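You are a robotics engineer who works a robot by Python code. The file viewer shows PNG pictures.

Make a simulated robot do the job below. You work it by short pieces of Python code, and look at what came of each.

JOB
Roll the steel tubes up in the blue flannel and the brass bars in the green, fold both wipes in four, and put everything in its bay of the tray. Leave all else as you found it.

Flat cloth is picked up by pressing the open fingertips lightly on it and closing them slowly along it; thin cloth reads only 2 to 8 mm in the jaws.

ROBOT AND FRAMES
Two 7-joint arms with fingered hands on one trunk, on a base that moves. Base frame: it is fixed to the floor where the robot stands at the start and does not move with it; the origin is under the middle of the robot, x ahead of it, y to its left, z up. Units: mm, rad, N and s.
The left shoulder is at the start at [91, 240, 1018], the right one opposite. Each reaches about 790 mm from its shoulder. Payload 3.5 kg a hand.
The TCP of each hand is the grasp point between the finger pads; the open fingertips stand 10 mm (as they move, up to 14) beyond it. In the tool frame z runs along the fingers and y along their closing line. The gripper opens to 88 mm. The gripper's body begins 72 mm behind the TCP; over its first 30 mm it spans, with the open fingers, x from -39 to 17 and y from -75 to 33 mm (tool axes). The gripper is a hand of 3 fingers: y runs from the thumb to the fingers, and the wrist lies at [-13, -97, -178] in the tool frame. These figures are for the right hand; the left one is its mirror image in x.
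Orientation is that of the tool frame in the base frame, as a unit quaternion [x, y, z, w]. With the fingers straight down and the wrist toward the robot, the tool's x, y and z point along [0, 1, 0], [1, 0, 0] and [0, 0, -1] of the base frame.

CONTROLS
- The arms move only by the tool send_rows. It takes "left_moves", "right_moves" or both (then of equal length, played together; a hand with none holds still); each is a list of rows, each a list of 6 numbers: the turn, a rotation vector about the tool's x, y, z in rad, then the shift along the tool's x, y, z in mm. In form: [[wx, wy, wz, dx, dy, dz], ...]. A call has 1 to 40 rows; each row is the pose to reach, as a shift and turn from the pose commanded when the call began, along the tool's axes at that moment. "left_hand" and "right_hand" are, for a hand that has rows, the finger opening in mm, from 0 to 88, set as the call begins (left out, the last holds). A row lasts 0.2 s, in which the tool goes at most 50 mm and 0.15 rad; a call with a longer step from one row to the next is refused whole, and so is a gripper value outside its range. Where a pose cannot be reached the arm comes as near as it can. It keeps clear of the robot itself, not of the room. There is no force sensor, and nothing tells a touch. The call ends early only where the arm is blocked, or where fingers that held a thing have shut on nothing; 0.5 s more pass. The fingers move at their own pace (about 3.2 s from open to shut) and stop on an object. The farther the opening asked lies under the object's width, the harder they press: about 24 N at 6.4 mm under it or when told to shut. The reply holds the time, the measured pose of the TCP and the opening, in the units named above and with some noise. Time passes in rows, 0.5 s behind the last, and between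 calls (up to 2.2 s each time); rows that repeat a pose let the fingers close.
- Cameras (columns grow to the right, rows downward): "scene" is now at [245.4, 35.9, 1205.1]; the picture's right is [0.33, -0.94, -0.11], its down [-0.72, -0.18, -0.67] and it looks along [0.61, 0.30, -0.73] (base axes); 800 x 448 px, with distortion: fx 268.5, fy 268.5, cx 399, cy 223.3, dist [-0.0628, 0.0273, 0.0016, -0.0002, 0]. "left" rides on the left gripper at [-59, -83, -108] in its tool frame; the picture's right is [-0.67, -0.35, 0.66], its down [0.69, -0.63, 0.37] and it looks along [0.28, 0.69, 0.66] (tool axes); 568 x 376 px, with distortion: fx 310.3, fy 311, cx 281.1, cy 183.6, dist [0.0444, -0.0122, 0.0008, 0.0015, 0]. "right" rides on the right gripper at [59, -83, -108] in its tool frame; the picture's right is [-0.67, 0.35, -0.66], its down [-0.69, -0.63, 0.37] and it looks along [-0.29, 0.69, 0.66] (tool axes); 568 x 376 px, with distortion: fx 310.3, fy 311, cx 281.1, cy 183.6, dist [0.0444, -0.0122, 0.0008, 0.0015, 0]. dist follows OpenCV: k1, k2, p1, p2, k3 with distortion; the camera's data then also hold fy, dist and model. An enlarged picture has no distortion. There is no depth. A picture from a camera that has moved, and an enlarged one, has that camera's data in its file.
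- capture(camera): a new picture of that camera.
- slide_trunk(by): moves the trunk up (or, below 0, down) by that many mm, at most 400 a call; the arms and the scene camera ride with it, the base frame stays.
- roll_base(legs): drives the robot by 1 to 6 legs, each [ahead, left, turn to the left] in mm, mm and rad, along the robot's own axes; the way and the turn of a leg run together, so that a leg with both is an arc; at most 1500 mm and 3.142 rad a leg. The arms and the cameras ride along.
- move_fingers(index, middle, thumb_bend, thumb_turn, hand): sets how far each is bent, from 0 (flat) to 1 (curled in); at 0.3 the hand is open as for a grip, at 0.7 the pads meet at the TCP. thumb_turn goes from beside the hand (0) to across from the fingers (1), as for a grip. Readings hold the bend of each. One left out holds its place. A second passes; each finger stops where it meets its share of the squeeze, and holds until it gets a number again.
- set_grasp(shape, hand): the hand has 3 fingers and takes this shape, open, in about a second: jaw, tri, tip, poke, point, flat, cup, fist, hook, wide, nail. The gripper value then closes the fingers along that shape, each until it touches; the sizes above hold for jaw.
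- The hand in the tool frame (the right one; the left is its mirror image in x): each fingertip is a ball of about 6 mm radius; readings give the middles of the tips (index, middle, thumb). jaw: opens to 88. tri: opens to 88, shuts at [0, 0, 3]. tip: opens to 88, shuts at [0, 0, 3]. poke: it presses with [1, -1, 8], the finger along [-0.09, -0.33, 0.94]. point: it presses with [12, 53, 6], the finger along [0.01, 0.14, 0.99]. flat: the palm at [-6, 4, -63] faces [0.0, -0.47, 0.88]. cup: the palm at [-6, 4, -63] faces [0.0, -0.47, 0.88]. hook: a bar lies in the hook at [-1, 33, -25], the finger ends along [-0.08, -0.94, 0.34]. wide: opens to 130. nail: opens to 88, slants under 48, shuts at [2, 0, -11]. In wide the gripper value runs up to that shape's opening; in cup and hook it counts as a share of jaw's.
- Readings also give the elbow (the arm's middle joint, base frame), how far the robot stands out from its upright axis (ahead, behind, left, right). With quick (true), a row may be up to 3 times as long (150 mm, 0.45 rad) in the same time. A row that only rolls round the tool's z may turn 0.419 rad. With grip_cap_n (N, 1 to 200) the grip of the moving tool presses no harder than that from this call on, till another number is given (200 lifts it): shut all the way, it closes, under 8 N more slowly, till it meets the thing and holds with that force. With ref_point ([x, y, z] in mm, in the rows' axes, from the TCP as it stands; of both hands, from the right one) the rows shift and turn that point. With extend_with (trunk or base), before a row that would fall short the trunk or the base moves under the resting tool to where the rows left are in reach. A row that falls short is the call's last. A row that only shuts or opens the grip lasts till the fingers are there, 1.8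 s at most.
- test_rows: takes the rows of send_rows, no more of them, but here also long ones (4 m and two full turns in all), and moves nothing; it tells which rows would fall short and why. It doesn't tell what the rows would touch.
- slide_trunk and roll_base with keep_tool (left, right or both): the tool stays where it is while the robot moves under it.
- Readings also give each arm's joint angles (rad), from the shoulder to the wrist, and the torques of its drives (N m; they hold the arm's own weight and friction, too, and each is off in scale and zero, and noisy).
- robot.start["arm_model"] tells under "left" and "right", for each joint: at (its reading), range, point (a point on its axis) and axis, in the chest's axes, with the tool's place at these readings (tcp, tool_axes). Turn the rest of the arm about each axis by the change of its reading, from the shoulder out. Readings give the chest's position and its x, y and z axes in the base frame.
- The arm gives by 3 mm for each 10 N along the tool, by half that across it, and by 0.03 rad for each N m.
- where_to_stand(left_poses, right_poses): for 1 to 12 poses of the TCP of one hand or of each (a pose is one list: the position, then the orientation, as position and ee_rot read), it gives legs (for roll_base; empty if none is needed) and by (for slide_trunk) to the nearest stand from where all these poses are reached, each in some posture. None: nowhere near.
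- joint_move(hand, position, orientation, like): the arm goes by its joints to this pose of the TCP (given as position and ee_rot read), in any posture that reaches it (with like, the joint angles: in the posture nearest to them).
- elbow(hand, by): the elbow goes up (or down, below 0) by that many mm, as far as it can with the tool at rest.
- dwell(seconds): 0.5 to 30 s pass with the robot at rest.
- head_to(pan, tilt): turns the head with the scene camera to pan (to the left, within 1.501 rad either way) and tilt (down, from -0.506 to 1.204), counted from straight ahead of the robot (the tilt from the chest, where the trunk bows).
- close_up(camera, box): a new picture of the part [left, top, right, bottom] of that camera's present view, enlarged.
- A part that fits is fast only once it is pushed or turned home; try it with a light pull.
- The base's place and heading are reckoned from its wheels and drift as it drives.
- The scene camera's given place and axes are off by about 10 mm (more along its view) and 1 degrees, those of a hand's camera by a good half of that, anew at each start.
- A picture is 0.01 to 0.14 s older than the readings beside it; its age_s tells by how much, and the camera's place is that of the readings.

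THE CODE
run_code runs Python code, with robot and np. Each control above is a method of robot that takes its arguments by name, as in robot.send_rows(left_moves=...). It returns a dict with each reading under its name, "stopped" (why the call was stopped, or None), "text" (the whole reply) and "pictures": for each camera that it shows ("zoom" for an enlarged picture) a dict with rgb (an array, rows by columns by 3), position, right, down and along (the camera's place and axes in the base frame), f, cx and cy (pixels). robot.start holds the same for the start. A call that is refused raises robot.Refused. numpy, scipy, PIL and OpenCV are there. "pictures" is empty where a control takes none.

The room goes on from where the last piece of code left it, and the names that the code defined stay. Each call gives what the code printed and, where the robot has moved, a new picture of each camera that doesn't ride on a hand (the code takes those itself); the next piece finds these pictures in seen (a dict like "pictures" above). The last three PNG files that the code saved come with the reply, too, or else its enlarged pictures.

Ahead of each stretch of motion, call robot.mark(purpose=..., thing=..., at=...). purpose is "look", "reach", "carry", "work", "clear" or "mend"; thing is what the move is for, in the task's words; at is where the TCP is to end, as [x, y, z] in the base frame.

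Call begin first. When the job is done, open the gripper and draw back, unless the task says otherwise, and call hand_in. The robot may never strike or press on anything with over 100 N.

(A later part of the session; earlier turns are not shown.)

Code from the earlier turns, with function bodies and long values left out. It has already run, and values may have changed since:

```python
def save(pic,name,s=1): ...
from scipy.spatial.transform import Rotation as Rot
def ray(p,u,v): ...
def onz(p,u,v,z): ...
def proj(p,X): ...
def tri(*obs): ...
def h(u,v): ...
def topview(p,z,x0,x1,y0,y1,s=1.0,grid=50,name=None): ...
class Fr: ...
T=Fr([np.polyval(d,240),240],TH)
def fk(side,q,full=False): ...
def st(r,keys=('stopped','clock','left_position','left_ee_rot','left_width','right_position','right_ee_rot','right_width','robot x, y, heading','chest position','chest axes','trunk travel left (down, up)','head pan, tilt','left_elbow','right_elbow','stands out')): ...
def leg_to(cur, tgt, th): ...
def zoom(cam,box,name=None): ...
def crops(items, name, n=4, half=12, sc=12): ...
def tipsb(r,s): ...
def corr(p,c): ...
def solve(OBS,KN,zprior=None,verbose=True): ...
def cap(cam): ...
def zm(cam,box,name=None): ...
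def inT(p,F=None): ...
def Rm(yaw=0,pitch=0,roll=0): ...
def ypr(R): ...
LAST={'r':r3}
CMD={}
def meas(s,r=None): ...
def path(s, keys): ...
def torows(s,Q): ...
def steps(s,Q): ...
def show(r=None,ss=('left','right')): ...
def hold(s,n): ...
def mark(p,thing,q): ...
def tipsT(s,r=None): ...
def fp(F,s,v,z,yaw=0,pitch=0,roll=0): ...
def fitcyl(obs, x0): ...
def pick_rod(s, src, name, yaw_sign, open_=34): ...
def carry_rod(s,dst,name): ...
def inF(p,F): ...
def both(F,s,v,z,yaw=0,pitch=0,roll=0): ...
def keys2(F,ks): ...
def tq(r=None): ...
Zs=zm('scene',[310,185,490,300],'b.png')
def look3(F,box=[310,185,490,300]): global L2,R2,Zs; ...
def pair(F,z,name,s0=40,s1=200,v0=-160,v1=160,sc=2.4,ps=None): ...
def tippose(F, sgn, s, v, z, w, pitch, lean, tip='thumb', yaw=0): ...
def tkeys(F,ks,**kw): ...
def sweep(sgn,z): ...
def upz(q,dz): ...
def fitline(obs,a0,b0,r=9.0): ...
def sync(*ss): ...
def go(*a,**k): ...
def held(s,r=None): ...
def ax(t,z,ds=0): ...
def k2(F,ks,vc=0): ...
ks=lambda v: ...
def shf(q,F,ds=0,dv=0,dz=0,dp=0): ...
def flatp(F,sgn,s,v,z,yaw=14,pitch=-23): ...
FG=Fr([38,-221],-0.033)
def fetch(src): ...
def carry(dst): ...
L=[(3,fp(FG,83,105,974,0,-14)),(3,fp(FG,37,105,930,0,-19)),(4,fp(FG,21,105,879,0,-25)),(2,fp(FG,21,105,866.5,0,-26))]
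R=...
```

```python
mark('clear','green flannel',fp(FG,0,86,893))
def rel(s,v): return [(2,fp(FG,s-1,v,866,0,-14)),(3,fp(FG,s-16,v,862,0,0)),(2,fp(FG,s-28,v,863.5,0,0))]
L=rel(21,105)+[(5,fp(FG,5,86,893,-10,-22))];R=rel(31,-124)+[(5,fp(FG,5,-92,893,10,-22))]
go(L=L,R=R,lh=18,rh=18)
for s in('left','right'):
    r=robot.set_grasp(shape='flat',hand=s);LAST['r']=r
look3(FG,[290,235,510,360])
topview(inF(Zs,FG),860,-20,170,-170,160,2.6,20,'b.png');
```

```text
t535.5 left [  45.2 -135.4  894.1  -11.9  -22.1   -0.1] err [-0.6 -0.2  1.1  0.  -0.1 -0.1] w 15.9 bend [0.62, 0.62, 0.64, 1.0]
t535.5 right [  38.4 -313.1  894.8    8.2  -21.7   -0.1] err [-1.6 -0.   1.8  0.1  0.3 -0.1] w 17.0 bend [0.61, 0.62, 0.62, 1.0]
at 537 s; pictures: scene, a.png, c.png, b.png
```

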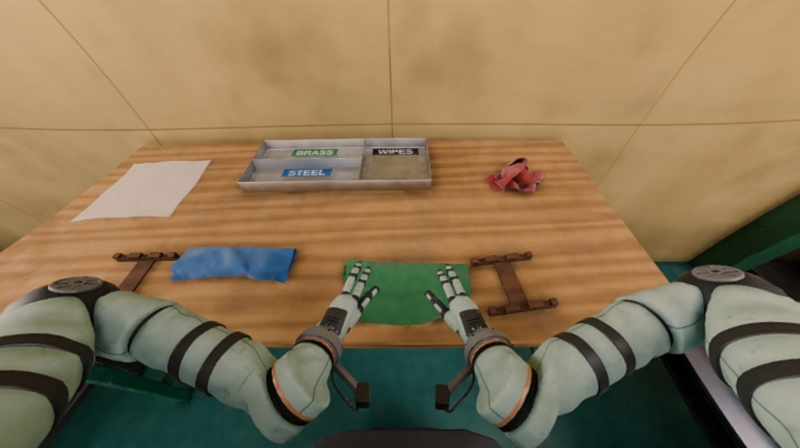

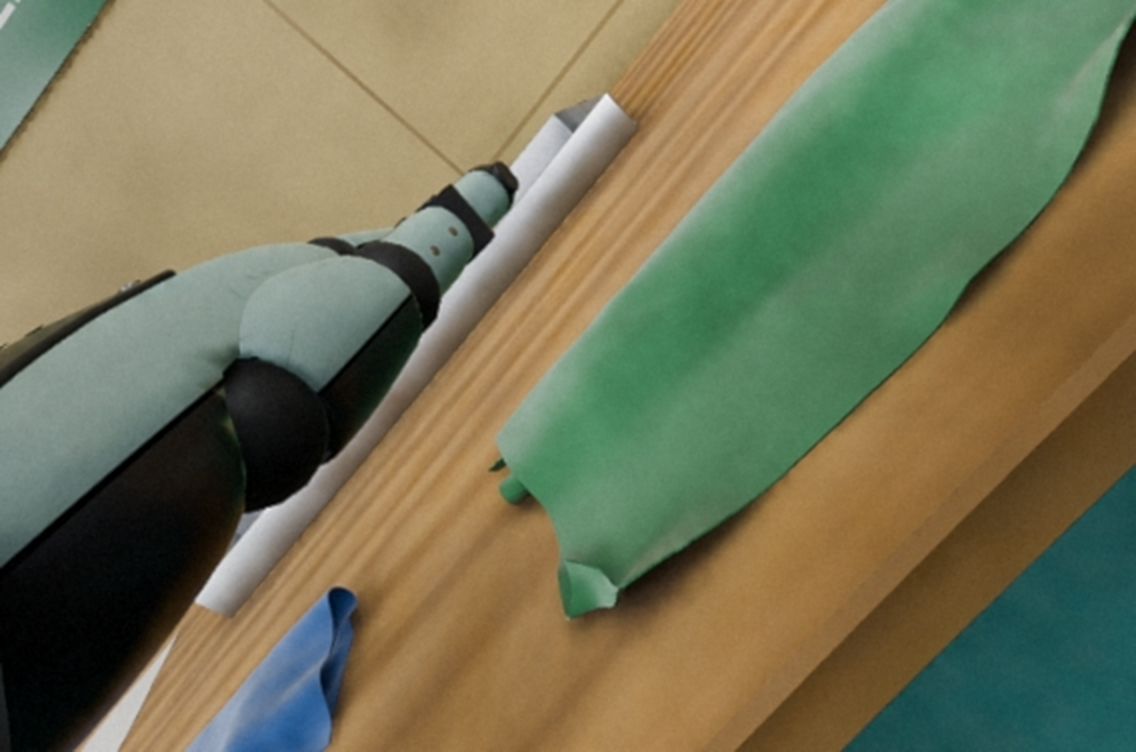

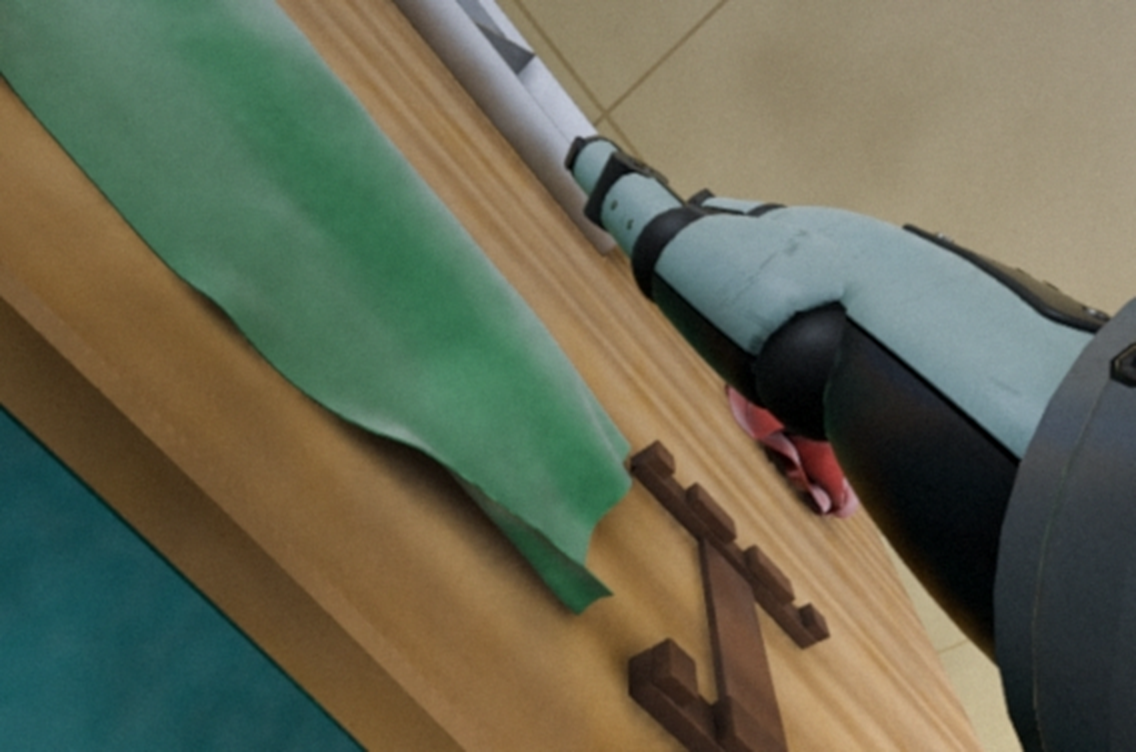

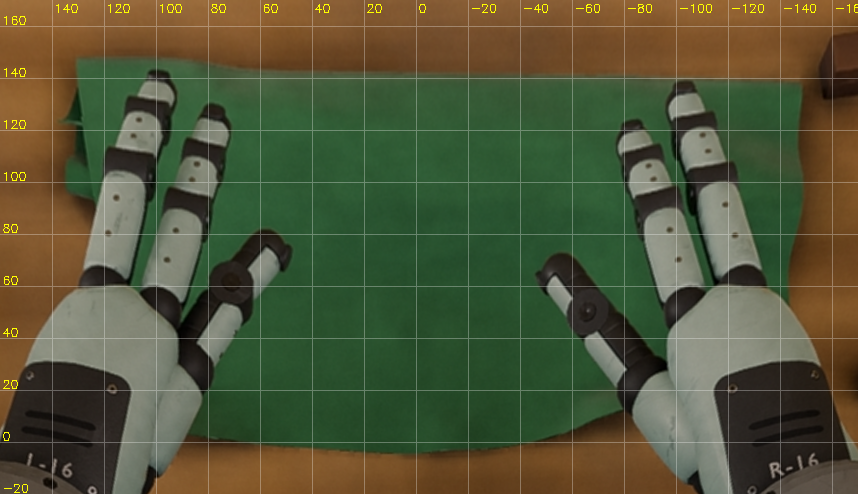

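```python
a=flatp(FG,1,99,59,880);b=flatp(FG,-1,98,-63,879)
mark('reach','green flannel',a)
r=go(L=[(6,a)],R=[(6,b)]);tq()
tl=FG.t(tipsT('left'));tr=FG.t(tipsT('right'));print(tl.round(1),tr.round(1))
a=shf(a,FG,99-tl[1,0],0,871.6-tl[1,2]);b=shf(b,FG,98-tr[1,0],0,871.6-tr[1,2])
mark('work','green flannel',shf(a,FG,125))
r=go(L=[(3,a),(10,shf(a,FG,52))],R=[(3,b),(10,shf(b,FG,52))]);tq()
print(FG.t(tipsT('left')).round(1),FG.t(tipsT('right')).round(1))
look3(FG,[310,220,490,325])
topview(inF(Zs,FG),862,10,200,-170,160,2.8,20,'c.png');
```

```text
t538.9 left [  62.3 -153.8  830.8  -15.9  -22.8    0.1] err [-1.3 -0.2  1.5  0.   0.2  0.1] w 0.0 bend [0.0, 0.01, 0.71, 0.0]
t538.9 right [  56.7 -293.6  831.2   12.3  -23.    -0.2] err [-1.2  0.3  1.6  0.2 -0.  -0.2] w 0.0 bend [0.0, 0.01, 0.7, 0.0]
[6.47, 2.99, 5.1, 4.78, -0.22, -0.12, 0.17] [8.45, 2.37, 3.82, 3.36, -0.45, -0.23, 0.17]
[[ 84.7  42.3 881.4]
 [ 98.5  59.2 880.5]
 [ 40.8  28.3 885.4]] [[ 83.2 -46.1 880.6]
 [ 95.8 -62.1 876.8]
 [ 40.  -32.4 884.9]]
t542.0 left [ 115.4 -154.9  822.   -15.8  -23.1   -0. ] err [-0.6  0.5  1.6  0.1 -0.1 -0. ] w 80.7 bend [0.01, 0.0, 0.71, 0.0]
t542.0 right [ 110.8 -295.2  826.4   12.3  -23.    -0.2] err [-1.3  0.5  2.   0.2 -0.  -0.2] w 0.0 bend [0.0, 0.0, 0.7, 0.0]
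[6.48, 2.46, 5.01, 3.48, -0.05, -0.11, 0.13] [9.72, 2.21, 4.59, 2.34, -0.45, -0.19, 0.11]
[[137.6  43.2 872.9]
 [150.4  59.2 872.1]
 [ 93.7  29.1 876.8]] [[137.3 -45.9 875.8]
 [151.1 -62.1 874.3]
 [ 94.1 -32.2 880.1]]
at 542 s; pictures: scene, b.png, a.png, c.png
```

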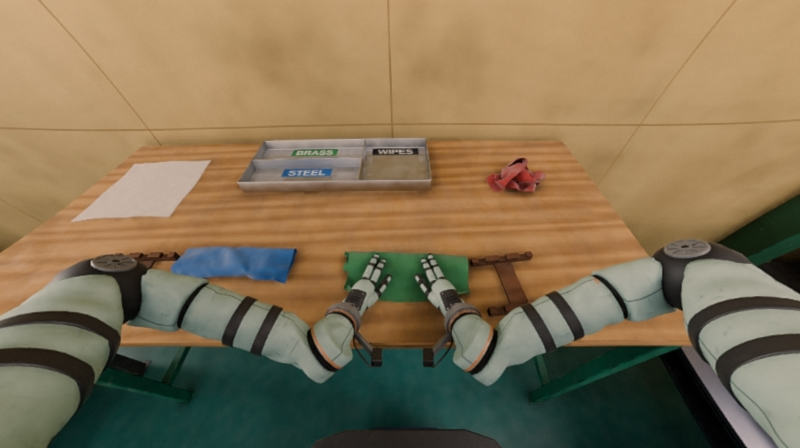

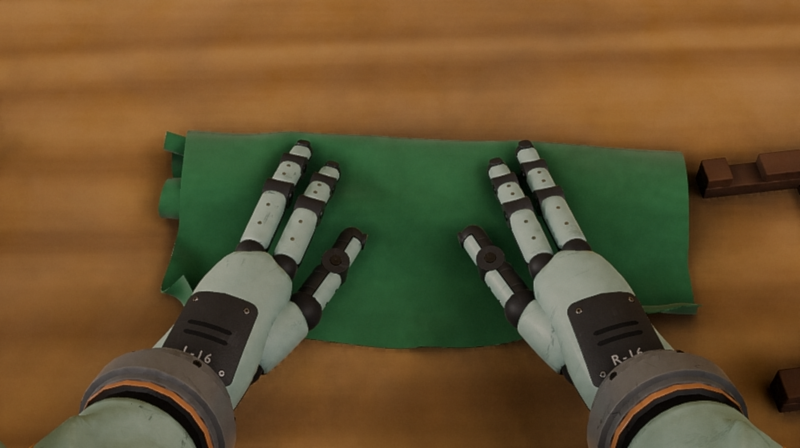

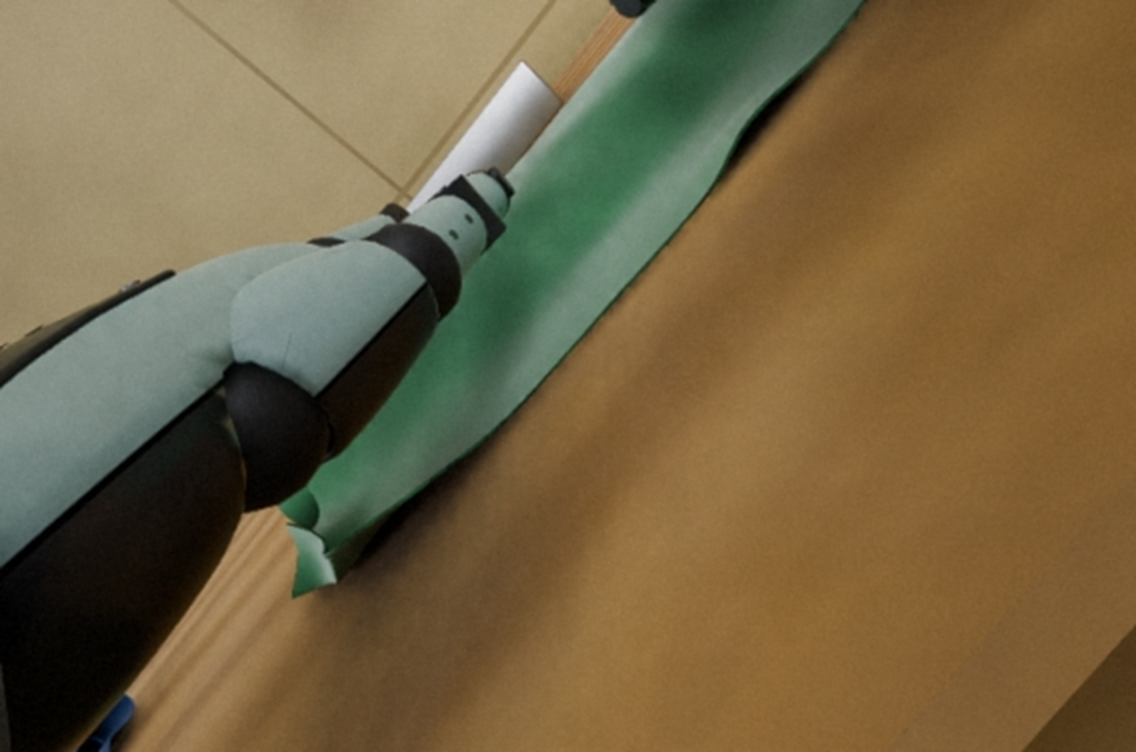

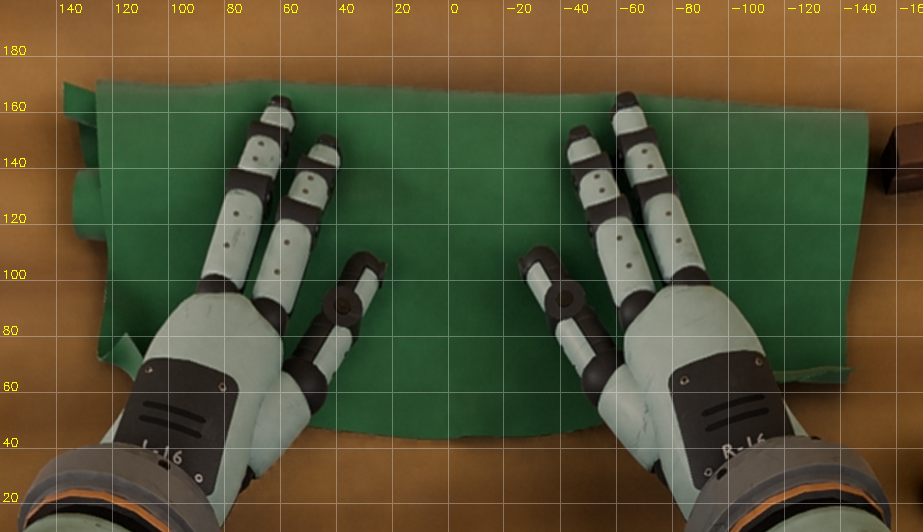

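```python
a=CMD['left'].copy();b=CMD['right'].copy()
r=go(L=[(3,shf(a,FG,16,0,-0.3)),(11,shf(a,FG,80,0,-4.3))],R=[(3,shf(b,FG,16,0,-2.8)),(11,shf(b,FG,82,0,-7.3))]);tq()
print(FG.t(tipsT('left')).round(1),FG.t(tipsT('right')).round(1))
look3(FG,[310,205,490,310])
topview(inF(Zs,FG),862,70,260,-170,160,2.8,20,'c.png');
```

```text
t545.6 left [ 195.1 -157.7  817.6  -15.8  -23.     0. ] err [-0.9  0.3  1.5  0.1 -0.   0. ] w 0.0 bend [0.0, 0.01, 0.7, 0.0]
t545.6 right [ 192.3 -297.5  818.3   12.3  -23.    -0.1] err [-1.8  0.9  1.2  0.2 -0.  -0.1] w 0.0 bend [0.0, 0.0, 0.7, 0.0]
[7.6, 3.21, 6.14, 2.51, -0.17, -0.1, 0.14] [11.61, 2.8, 5.04, 1.27, -0.33, -0.31, 0.11]
[[216.6  43.5 868.5]
 [228.9  60.4 863.6]
 [173.8  29.  872.3]] [[218.3 -45.2 869.8]
 [232.  -61.7 869.1]
 [175.5 -32.  872.1]]
at 546 s; pictures: scene, b.png, a.png, c.png
```

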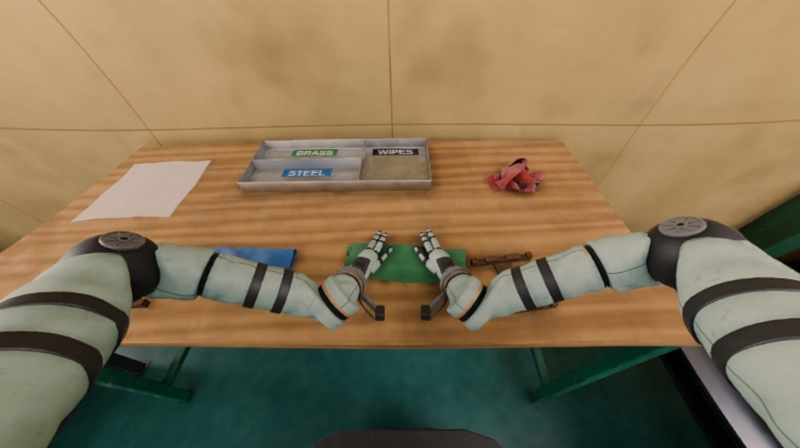

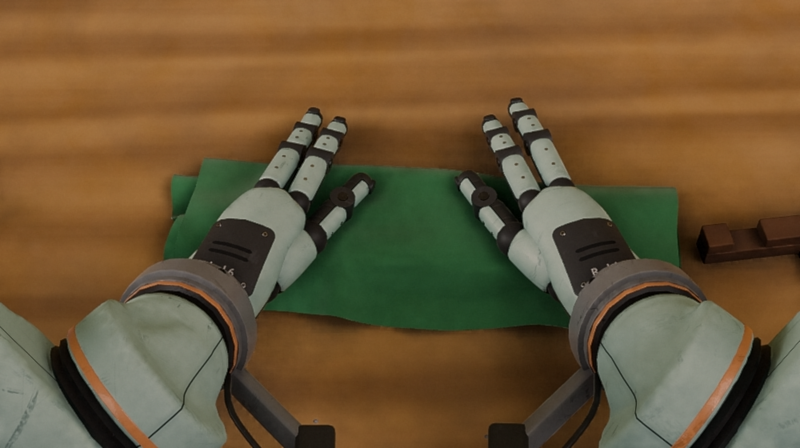

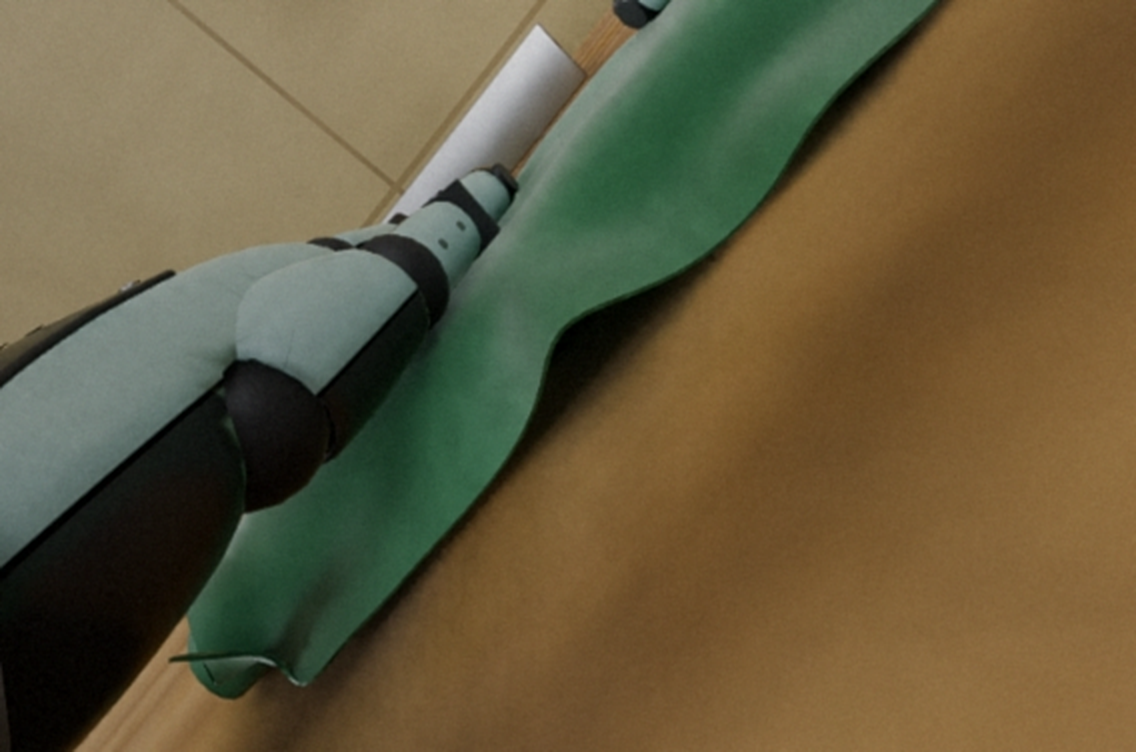

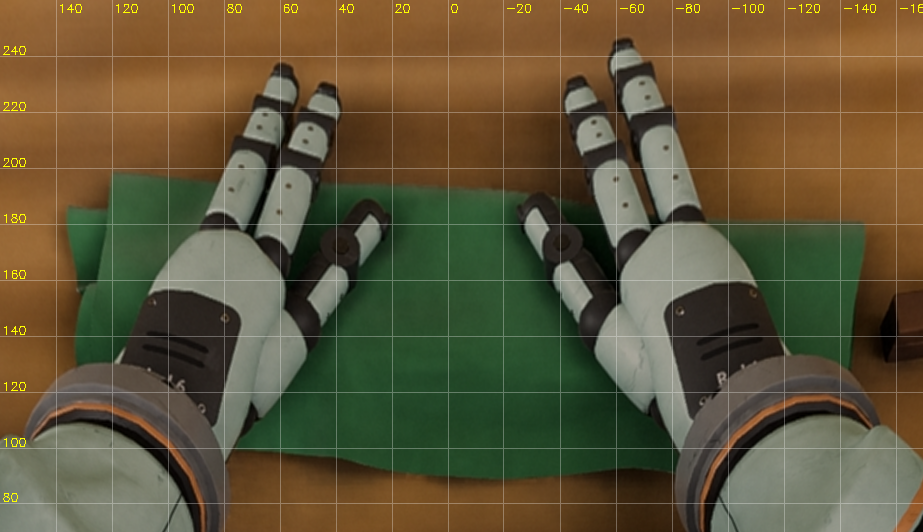

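```python
import inspect
print(CMD)
show()
print(tipsT('left') if False else '')
```

```text
{'left': array([ 196. , -158. ,  816.1,  -15.9,  -23. ,    0. ]), 'right': array([ 194.1, -298.4,  817.1,   12.1,  -23. ,    0. ])}
t545.6 left [ 195.1 -157.7  817.6  -15.8  -23.     0. ] err [-0.9  0.3  1.5  0.1 -0.   0. ] w 0.0 bend [0.0, 0.01, 0.7, 0.0]
t545.6 right [ 192.3 -297.5  818.3   12.3  -23.    -0.1] err [-1.8  0.9  1.2  0.2 -0.  -0.1] w 0.0 bend [0.0, 0.0, 0.7, 0.0]
at 546 s; pictures: none, as the robot has not moved
```

```python
look3(FG)
print(tipsT('left'),tipsT('right'))
print(Zs.keys() if isinstance(Zs,dict) else type(Zs))
```

```text
[[ 255.9 -184.7  868.5]
 [ 268.8 -168.2  863.6]
 [ 212.7 -197.7  872.3]] [[ 254.7 -273.3  869.8]
 [ 267.8 -290.4  869.1]
 [ 212.4 -258.8  872.1]]
dict_keys(['position', 'right', 'down', 'along', 'f', 'cx', 'cy', 'age_s', 'rgb'])
at 546 s; pictures: b.png, a.png, c.png
```

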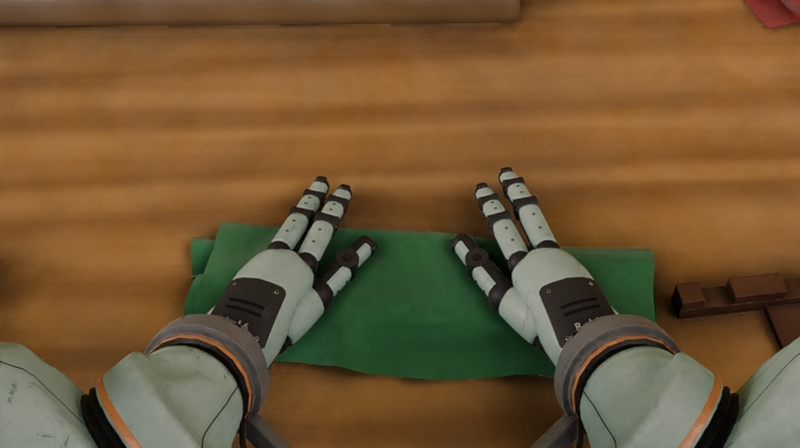

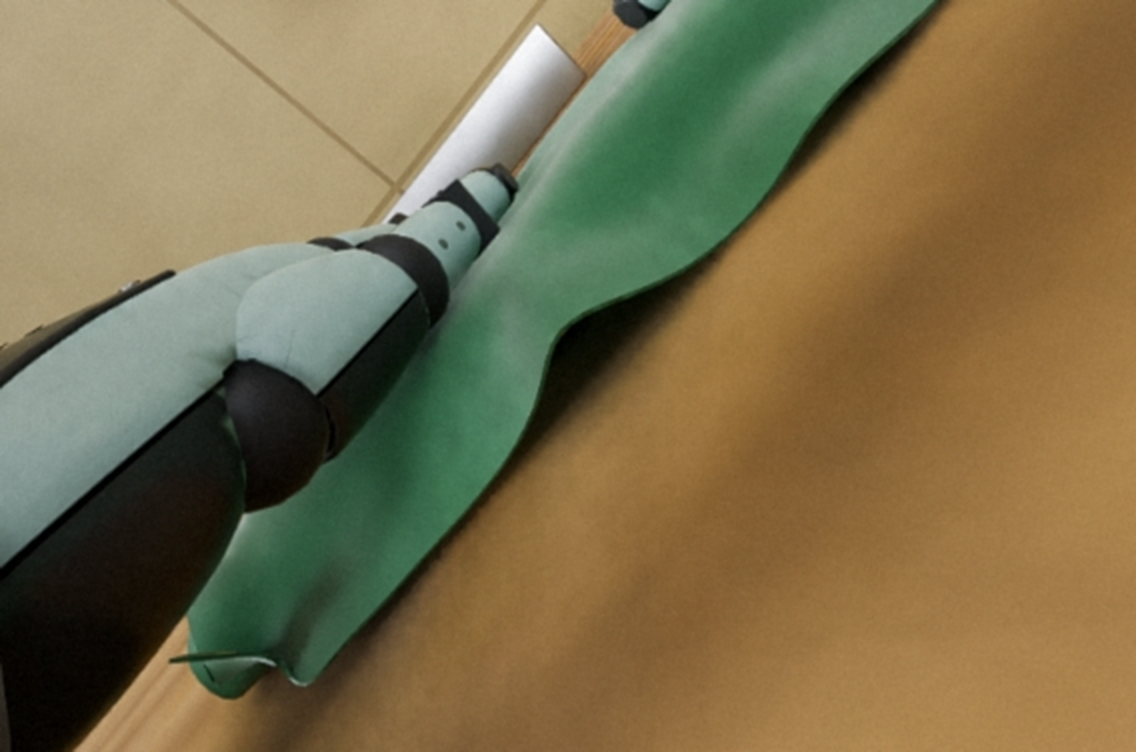

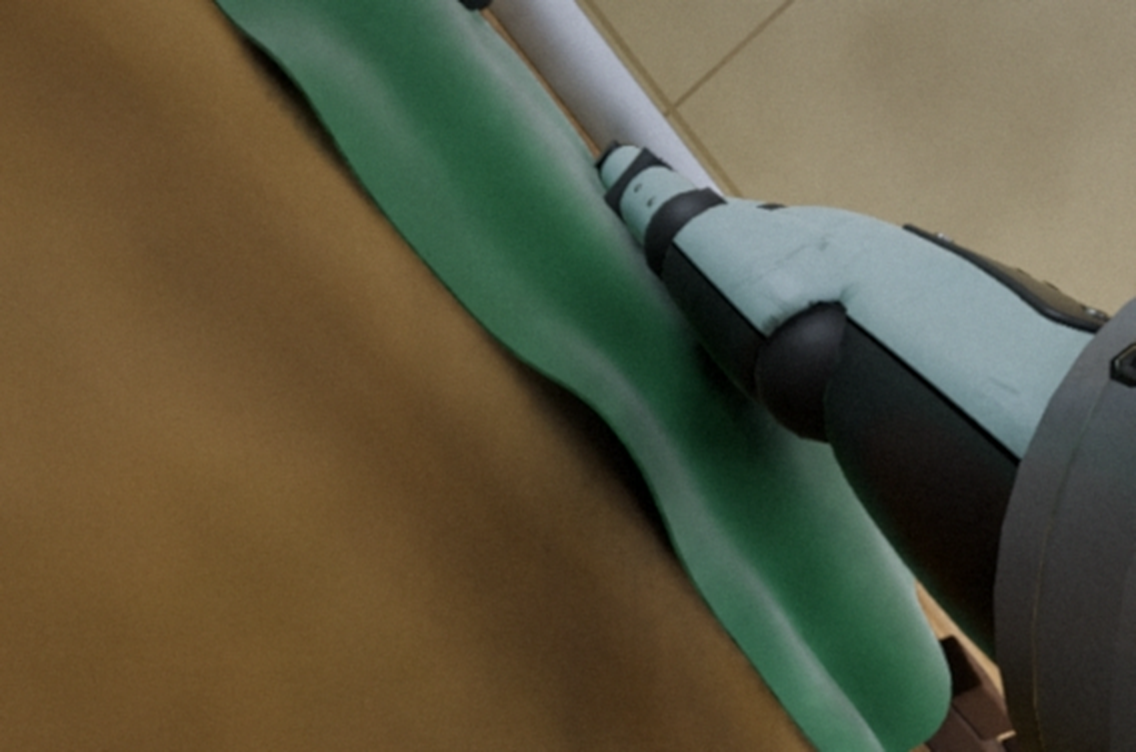

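```python
qL=flatp(FG,+1,152,58,897); qR=flatp(FG,-1,144,-60,897)
print(qL,qR, flatp(FG,+1,230,60,865))
mark('reach','green flannel roll',qL)
r=go(L=[(3,flatp(FG,+1,226,60,897)),(4,flatp(FG,+1,175,59,903)),(3,qL)],R=[(3,flatp(FG,-1,226,-62,899)),(4,flatp(FG,-1,168,-61,903)),(3,qR)])
look3(FG)
print(tipsT('left'),tipsT('right'))
```

```text
[ 116.6 -156.4  846.3  -15.9  -23.     0. ] [ 104.1 -292.4  847.6   12.1  -23.     0. ] [ 194.6 -157.   814.3  -15.9  -23.     0. ]
t548.6 left [ 116.1 -156.   847.7  -15.9  -22.9   -0. ] err [-0.4  0.4  1.4  0.   0.1 -0. ] w 0.0 bend [0.0, 0.01, 0.7, 0.0]
t548.6 right [ 103.2 -292.2  848.9   12.3  -23.    -0.2] err [-0.8  0.2  1.3  0.2 -0.  -0.2] w 0.0 bend [0.0, 0.0, 0.7, 0.0]
[[ 177.1 -183.1  898.5]
 [ 189.9 -166.6  893.6]
 [ 134.  -196.1  903.1]] [[ 165.7 -267.9  900.3]
 [ 178.8 -284.9  899.6]
 [ 123.4 -253.3  902.6]]
at 549 s; pictures: scene, b.png, a.png, c.png
```

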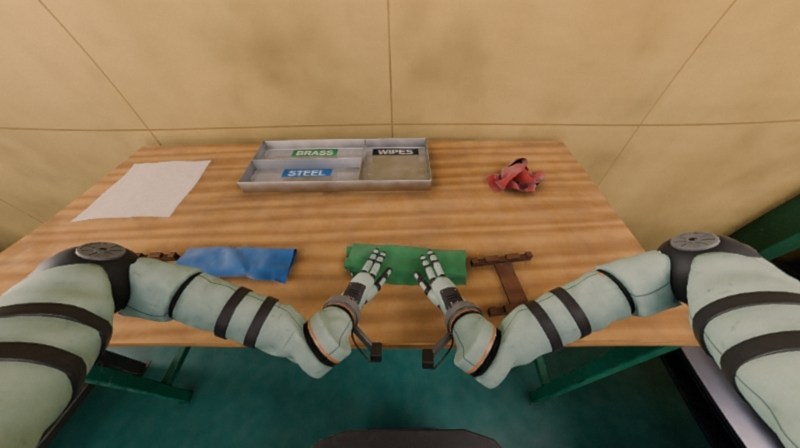

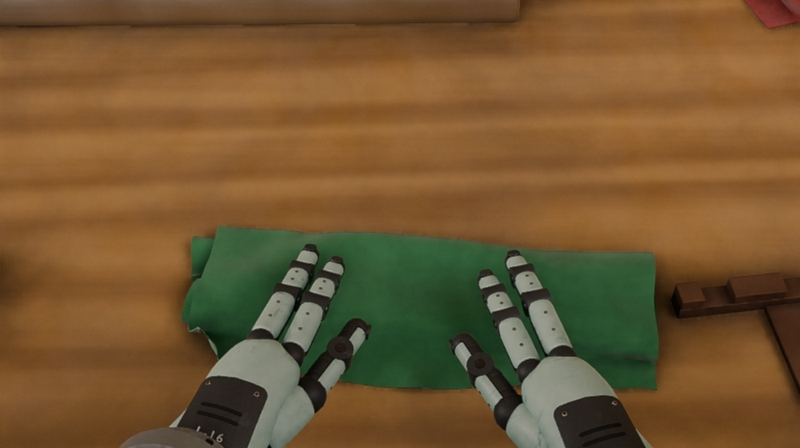

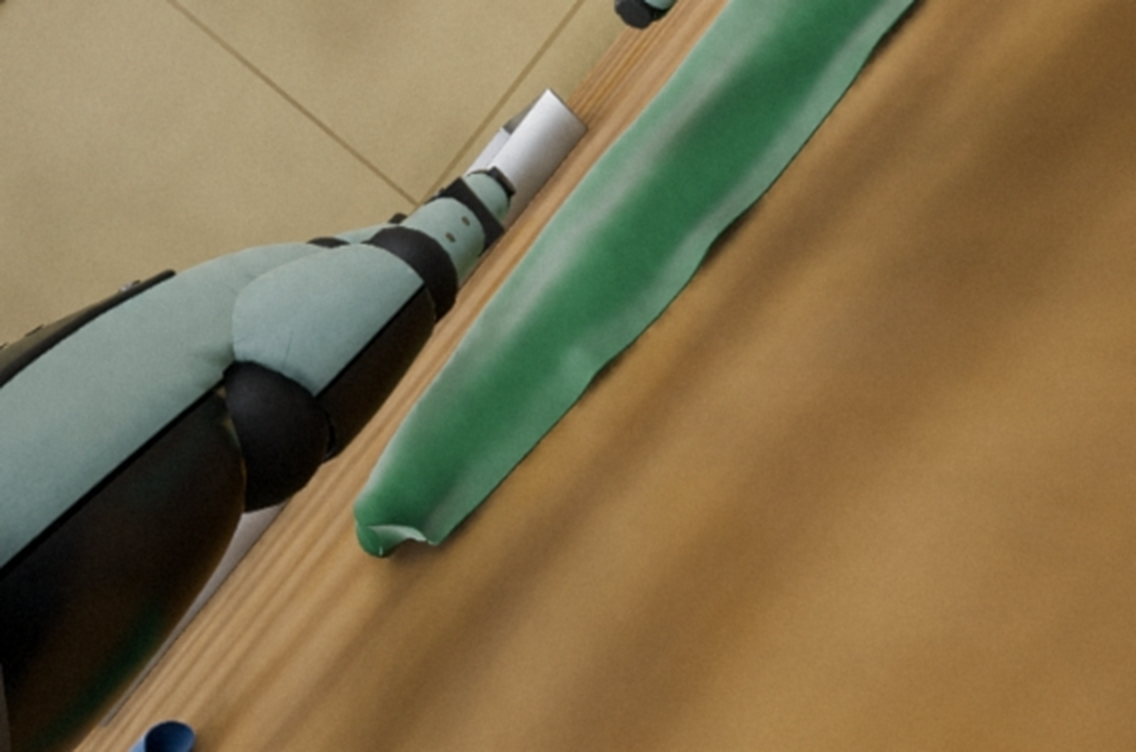

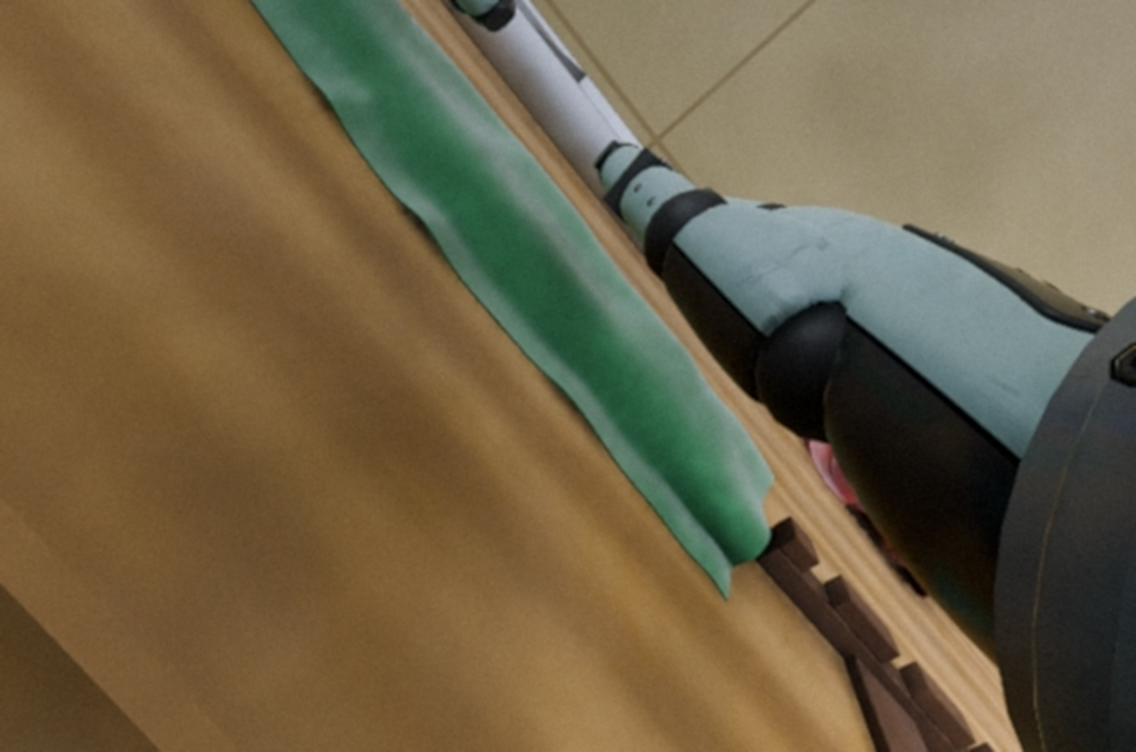

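```python
P=inF(Zs,FG)
for nm,px,z in [('frontL',(250,228),862),('frontL2',(300,231),862),('frontM',(400,235),862),('frontR',(520,247),862),('frontR2',(640,252),862),('tailM',(400,386),852),('tailM2',(450,388),852),('tailR',(650,389),852),('tailL',(215,350),852),('rearR',(655,358),860),('rearL',(186,315),860)]:
    print(nm,np.round(onz(P,px[0],px[1],z),1) if True else '')
```

```text
frontL [193.5 100.8 862. ]
frontL2 [191.5  69.1 862. ]
frontM [189.1   6.4 862. ]
frontR [180.7 -67.8 862. ]
frontR2 [ 177.7 -141.1  862. ]
tailM [ 89.7   4.8 852. ]
tailM2 [ 88.9 -23.5 852. ]
tailR [  89.8 -136.3  852. ]
tailL [111.6 113.1 852. ]
rearR [ 105. -140.  860.]
rearL [130.2 131.7 860. ]
at 549 s; pictures: none, as the robot has not moved
```

```python
mark('work','green flannel roll',flatp(FG,+1,192,58,873))
Lk=[(3,flatp(FG,+1,148,58,874)),(1,flatp(FG,+1,150,58,873)),(7,flatp(FG,+1,192,58,873))]
Rk=[(3,flatp(FG,-1,139,-60,869.5)),(1,flatp(FG,-1,141,-60,868.5)),(7,flatp(FG,-1,188,-60,868.5))]
r=go(L=Lk,R=Rk)
look3(FG)
print(tipsT('left'),tipsT('right'))
P=inF(Zs,FG)
```

```text
t551.3 left [ 155.9 -157.6  823.9  -15.9  -22.9   -0. ] err [-0.6  0.1  1.6  0.   0.1 -0. ] w 0.0 bend [0.0, 0.0, 0.7, 0.0]
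t551.3 right [ 146.5 -293.2  821.5   12.2  -23.3   -0.2] err [-1.6  0.6  2.4  0.1 -0.3 -0.2] w 0.0 bend [0.0, 0.0, 0.7, 0.0]
[[ 216.8 -184.6  874.7]
 [ 231.6 -169.4  873.3]
 [ 173.8 -197.7  879.3]] [[ 208.7 -269.1  873.2]
 [ 221.4 -286.   871.4]
 [ 166.4 -254.5  875.3]]
at 551 s; pictures: scene, b.png, a.png, c.png
```

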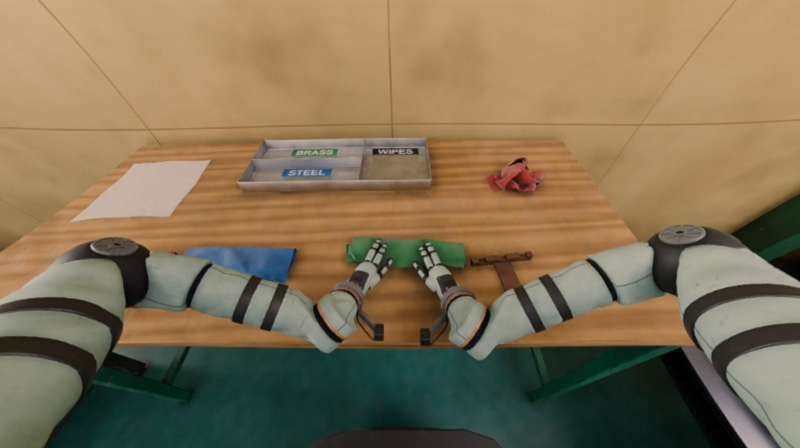

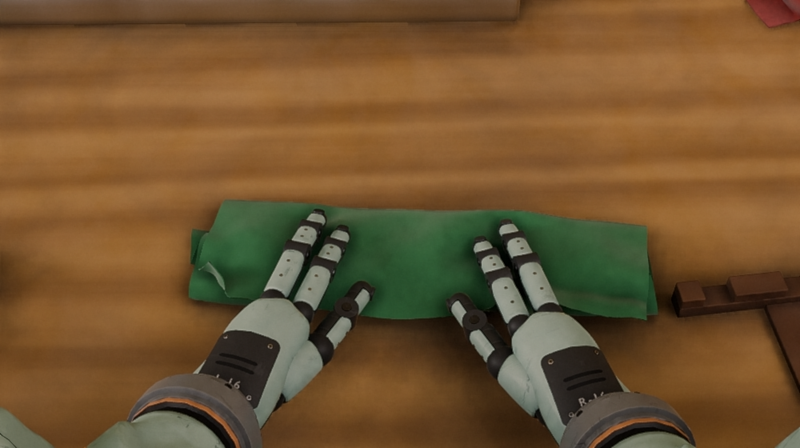

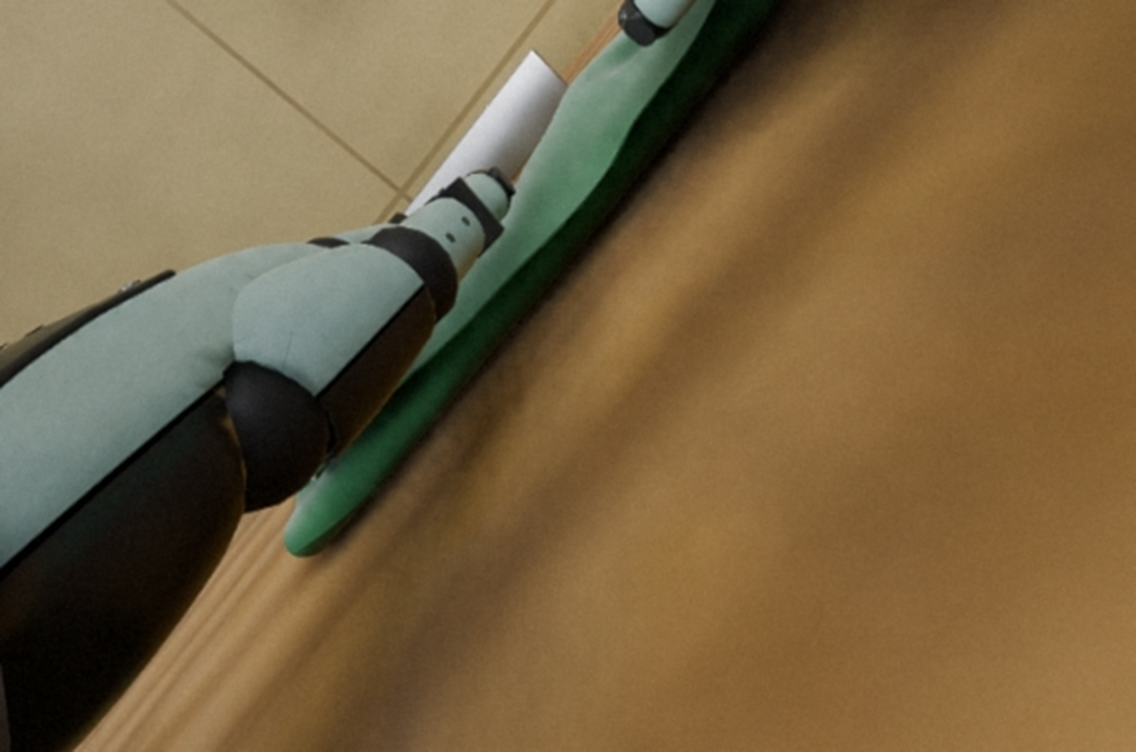

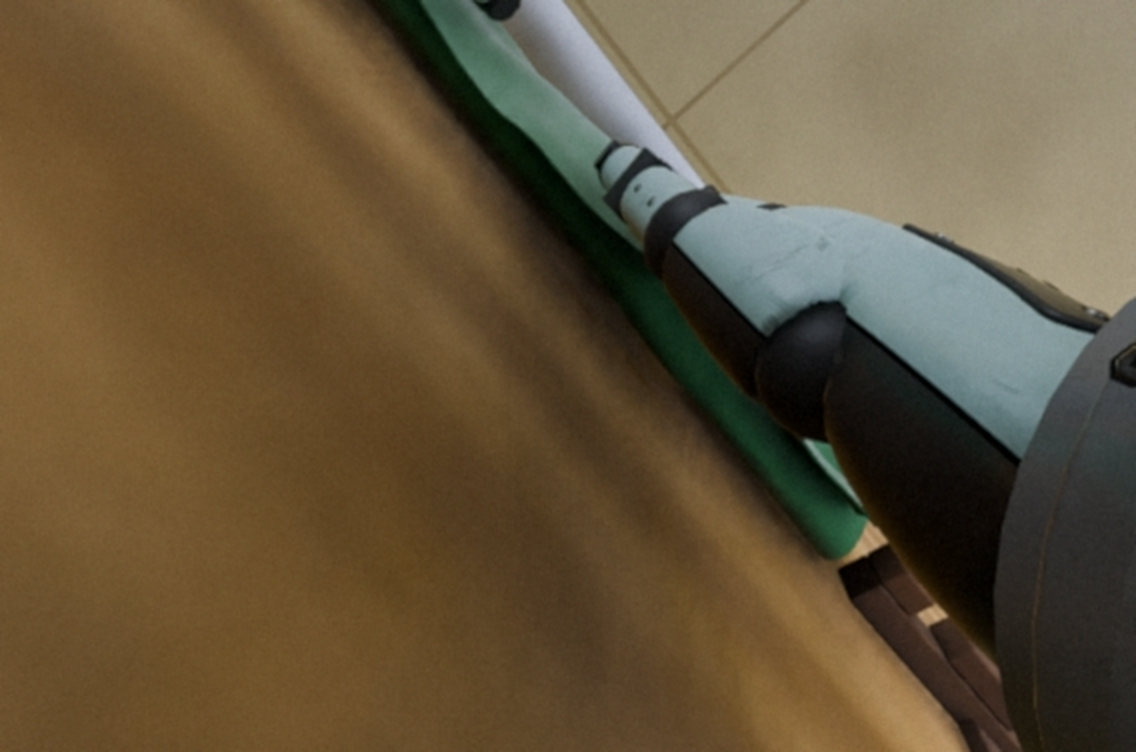

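```python
print(r['text'])
print([k for k in r.keys()])
```

```text
clock: 551.3
left_position: [696.2, 138.4, 823.9]
left_ee_rot: [0.68, 0.706, 0.143, 0.138]
left_width: 0.0
left_shape: flat
left_bend: [0.0, 0.0, 0.7, 0.0]
left_fingertips: [[-9.4, 80.6, -21.1], [9.3, 89.3, -15.9], [-33.7, 47.5, -40.0]]
left_joint angles: [1.234, 0.752, -1.794, 1.984, 0.251, -1.419, 2.347]
left_joint torques: [7.55, 3.11, 6.19, 2.96, -0.24, -0.2, 0.15]
left_elbow: [461.0, 378.0, 1101.0]
right_position: [729.2, 6.5, 821.5]
right_ee_rot: [0.488, 0.849, 0.174, 0.102]
right_width: 0.0
right_shape: flat
right_bend: [0.0, 0.0, 0.7, 0.0]
right_fingertips: [[10.3, 81.0, -21.5], [-8.9, 88.4, -16.3], [33.5, 46.7, -38.6]]
right_joint angles: [1.271, 0.716, -1.857, 2.0, 0.311, -1.536, 2.466]
right_joint torques: [10.28, 2.11, 4.18, 2.01, 0.01, -0.08, 0.11]
right_elbow: [686.0, -308.0, 1105.0]
left joints allow a turn about the tool's z of: [4.712, -1.745]
right joints allow a turn about the tool's z of: [1.571, -4.712]
trunk travel left (down, up): [-260.0, 195.0]
robot x, y, heading: [268.9, -64.9, 0.306]
stands out: [550.0, 260.0, 440.0, 430.0]
chest position: [272.9, -66.6, 1183.6]
chest axes: [[0.9479, 0.3009, -0.1044], [-0.3026, 0.9531, 0.0], [0.0995, 0.0316, 0.9945]]
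head pan, tilt: [0.0, 0.721]
['stopped', 'text', 'clock', 'left_position', 'left_ee_rot', 'left_width', 'left_shape', 'left_bend', 'left_fingertips', 'left_joint angles', 'left_joint torques', 'left_elbow', 'right_position', 'right_ee_rot', 'right_width', 'right_shape', 'right_bend', 'right_fingertips', 'right_joint angles', 'right_joint torques', 'right_elbow', "left joints allow a turn about the tool's z of", "right joints allow a turn about the tool's z of", 'trunk travel left (down, up)', 'robot x, y, heading', 'stands out', 'chest position', 'chest axes', 'head pan, tilt', 'pictures']
at 551 s; pictures: none, as the robot has not moved
```

```python
print(robot.start['text'][:1500])
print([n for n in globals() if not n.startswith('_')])
am=robot.start['arm_model']; print(am['left'])
```

```text
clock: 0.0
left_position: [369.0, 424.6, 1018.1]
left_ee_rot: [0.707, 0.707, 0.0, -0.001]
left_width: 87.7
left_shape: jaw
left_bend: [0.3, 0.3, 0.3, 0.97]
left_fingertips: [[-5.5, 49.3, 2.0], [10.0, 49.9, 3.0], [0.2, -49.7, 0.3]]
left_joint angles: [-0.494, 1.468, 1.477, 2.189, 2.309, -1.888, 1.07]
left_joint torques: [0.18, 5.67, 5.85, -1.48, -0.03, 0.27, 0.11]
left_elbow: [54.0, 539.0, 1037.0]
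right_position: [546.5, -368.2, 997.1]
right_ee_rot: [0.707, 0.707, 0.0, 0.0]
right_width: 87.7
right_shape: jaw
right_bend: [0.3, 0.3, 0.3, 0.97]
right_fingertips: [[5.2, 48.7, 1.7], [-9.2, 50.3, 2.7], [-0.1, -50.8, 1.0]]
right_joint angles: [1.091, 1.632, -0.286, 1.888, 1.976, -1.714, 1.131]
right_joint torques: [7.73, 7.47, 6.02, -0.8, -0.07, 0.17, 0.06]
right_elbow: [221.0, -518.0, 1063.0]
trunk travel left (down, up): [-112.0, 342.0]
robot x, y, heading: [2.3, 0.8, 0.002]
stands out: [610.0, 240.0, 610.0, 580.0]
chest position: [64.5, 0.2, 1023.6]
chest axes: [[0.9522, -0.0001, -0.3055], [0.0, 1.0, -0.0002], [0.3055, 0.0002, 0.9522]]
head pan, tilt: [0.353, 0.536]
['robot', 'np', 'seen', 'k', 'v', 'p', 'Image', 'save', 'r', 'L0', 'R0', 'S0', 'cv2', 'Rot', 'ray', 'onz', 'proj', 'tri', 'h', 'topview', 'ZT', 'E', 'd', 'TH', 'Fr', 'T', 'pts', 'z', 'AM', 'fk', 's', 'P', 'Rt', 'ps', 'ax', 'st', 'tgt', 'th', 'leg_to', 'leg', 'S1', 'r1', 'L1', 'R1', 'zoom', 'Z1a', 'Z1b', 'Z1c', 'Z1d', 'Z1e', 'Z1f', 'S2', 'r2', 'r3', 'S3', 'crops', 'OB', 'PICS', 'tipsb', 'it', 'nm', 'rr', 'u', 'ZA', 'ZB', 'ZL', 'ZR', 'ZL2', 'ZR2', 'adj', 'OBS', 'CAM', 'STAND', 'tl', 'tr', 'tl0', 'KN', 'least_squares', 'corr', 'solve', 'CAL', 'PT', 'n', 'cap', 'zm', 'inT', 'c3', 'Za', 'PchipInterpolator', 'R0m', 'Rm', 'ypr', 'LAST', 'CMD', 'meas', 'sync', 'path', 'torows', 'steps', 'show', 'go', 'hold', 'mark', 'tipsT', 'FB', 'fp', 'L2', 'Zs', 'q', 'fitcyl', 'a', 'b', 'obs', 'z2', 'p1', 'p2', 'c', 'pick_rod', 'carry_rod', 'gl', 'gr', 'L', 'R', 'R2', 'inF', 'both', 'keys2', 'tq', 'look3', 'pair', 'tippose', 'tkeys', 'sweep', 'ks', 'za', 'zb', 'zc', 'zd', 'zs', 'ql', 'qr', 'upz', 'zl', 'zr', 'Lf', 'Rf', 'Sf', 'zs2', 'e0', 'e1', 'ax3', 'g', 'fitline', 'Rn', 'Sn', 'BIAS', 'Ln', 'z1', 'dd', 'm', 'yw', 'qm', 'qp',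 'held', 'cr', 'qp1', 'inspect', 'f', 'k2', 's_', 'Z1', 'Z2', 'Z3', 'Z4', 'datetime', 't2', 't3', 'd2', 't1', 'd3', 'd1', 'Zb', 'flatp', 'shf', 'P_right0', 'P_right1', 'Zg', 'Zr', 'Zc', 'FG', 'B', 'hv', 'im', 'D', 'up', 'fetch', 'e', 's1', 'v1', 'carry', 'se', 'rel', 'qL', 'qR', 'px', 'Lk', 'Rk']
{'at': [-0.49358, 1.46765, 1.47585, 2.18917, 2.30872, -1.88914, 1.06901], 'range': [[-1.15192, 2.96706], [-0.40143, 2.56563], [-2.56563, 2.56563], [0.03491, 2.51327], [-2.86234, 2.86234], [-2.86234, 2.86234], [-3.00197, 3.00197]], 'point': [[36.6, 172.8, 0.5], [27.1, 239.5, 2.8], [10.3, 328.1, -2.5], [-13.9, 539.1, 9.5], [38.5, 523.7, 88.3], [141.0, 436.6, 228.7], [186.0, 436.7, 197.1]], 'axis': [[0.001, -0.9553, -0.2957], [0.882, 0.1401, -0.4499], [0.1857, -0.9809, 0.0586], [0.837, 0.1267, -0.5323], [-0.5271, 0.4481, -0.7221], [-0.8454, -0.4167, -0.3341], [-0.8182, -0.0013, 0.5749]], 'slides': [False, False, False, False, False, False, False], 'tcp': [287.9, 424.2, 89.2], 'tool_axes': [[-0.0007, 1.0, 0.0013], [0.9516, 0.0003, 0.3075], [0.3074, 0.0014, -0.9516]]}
at 551 s; pictures: none, as the robot has not moved
```

```python
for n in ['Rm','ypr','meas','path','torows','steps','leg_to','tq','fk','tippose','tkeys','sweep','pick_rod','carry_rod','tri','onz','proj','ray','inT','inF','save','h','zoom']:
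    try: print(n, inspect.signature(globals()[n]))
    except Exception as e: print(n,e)
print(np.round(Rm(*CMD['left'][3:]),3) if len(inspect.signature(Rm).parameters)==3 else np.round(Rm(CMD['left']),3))
print(np.round(Rot.from_quat(r['left_ee_rot']).as_matrix(),3))
print(T.b(CMD['left'][:3]), T.__dict__)
print(T.t(np.array(r['chest position'])))
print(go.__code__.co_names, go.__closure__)
```

```text
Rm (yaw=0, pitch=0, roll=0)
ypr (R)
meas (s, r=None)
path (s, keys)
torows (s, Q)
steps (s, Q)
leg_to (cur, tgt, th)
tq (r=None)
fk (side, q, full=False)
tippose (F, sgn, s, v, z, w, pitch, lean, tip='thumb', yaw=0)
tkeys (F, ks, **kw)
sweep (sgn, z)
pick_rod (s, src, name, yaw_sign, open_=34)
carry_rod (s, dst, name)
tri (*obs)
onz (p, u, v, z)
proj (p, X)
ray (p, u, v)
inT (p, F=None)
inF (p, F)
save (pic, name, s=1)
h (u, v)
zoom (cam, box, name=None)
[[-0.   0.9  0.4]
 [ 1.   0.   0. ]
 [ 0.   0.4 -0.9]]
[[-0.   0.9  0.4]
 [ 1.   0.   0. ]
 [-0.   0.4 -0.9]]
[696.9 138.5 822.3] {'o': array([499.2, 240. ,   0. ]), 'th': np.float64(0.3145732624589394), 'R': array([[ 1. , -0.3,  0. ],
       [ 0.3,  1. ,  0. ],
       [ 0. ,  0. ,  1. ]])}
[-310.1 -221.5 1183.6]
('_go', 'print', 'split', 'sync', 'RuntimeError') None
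at 551 s; pictures: none, as the robot has not moved
```

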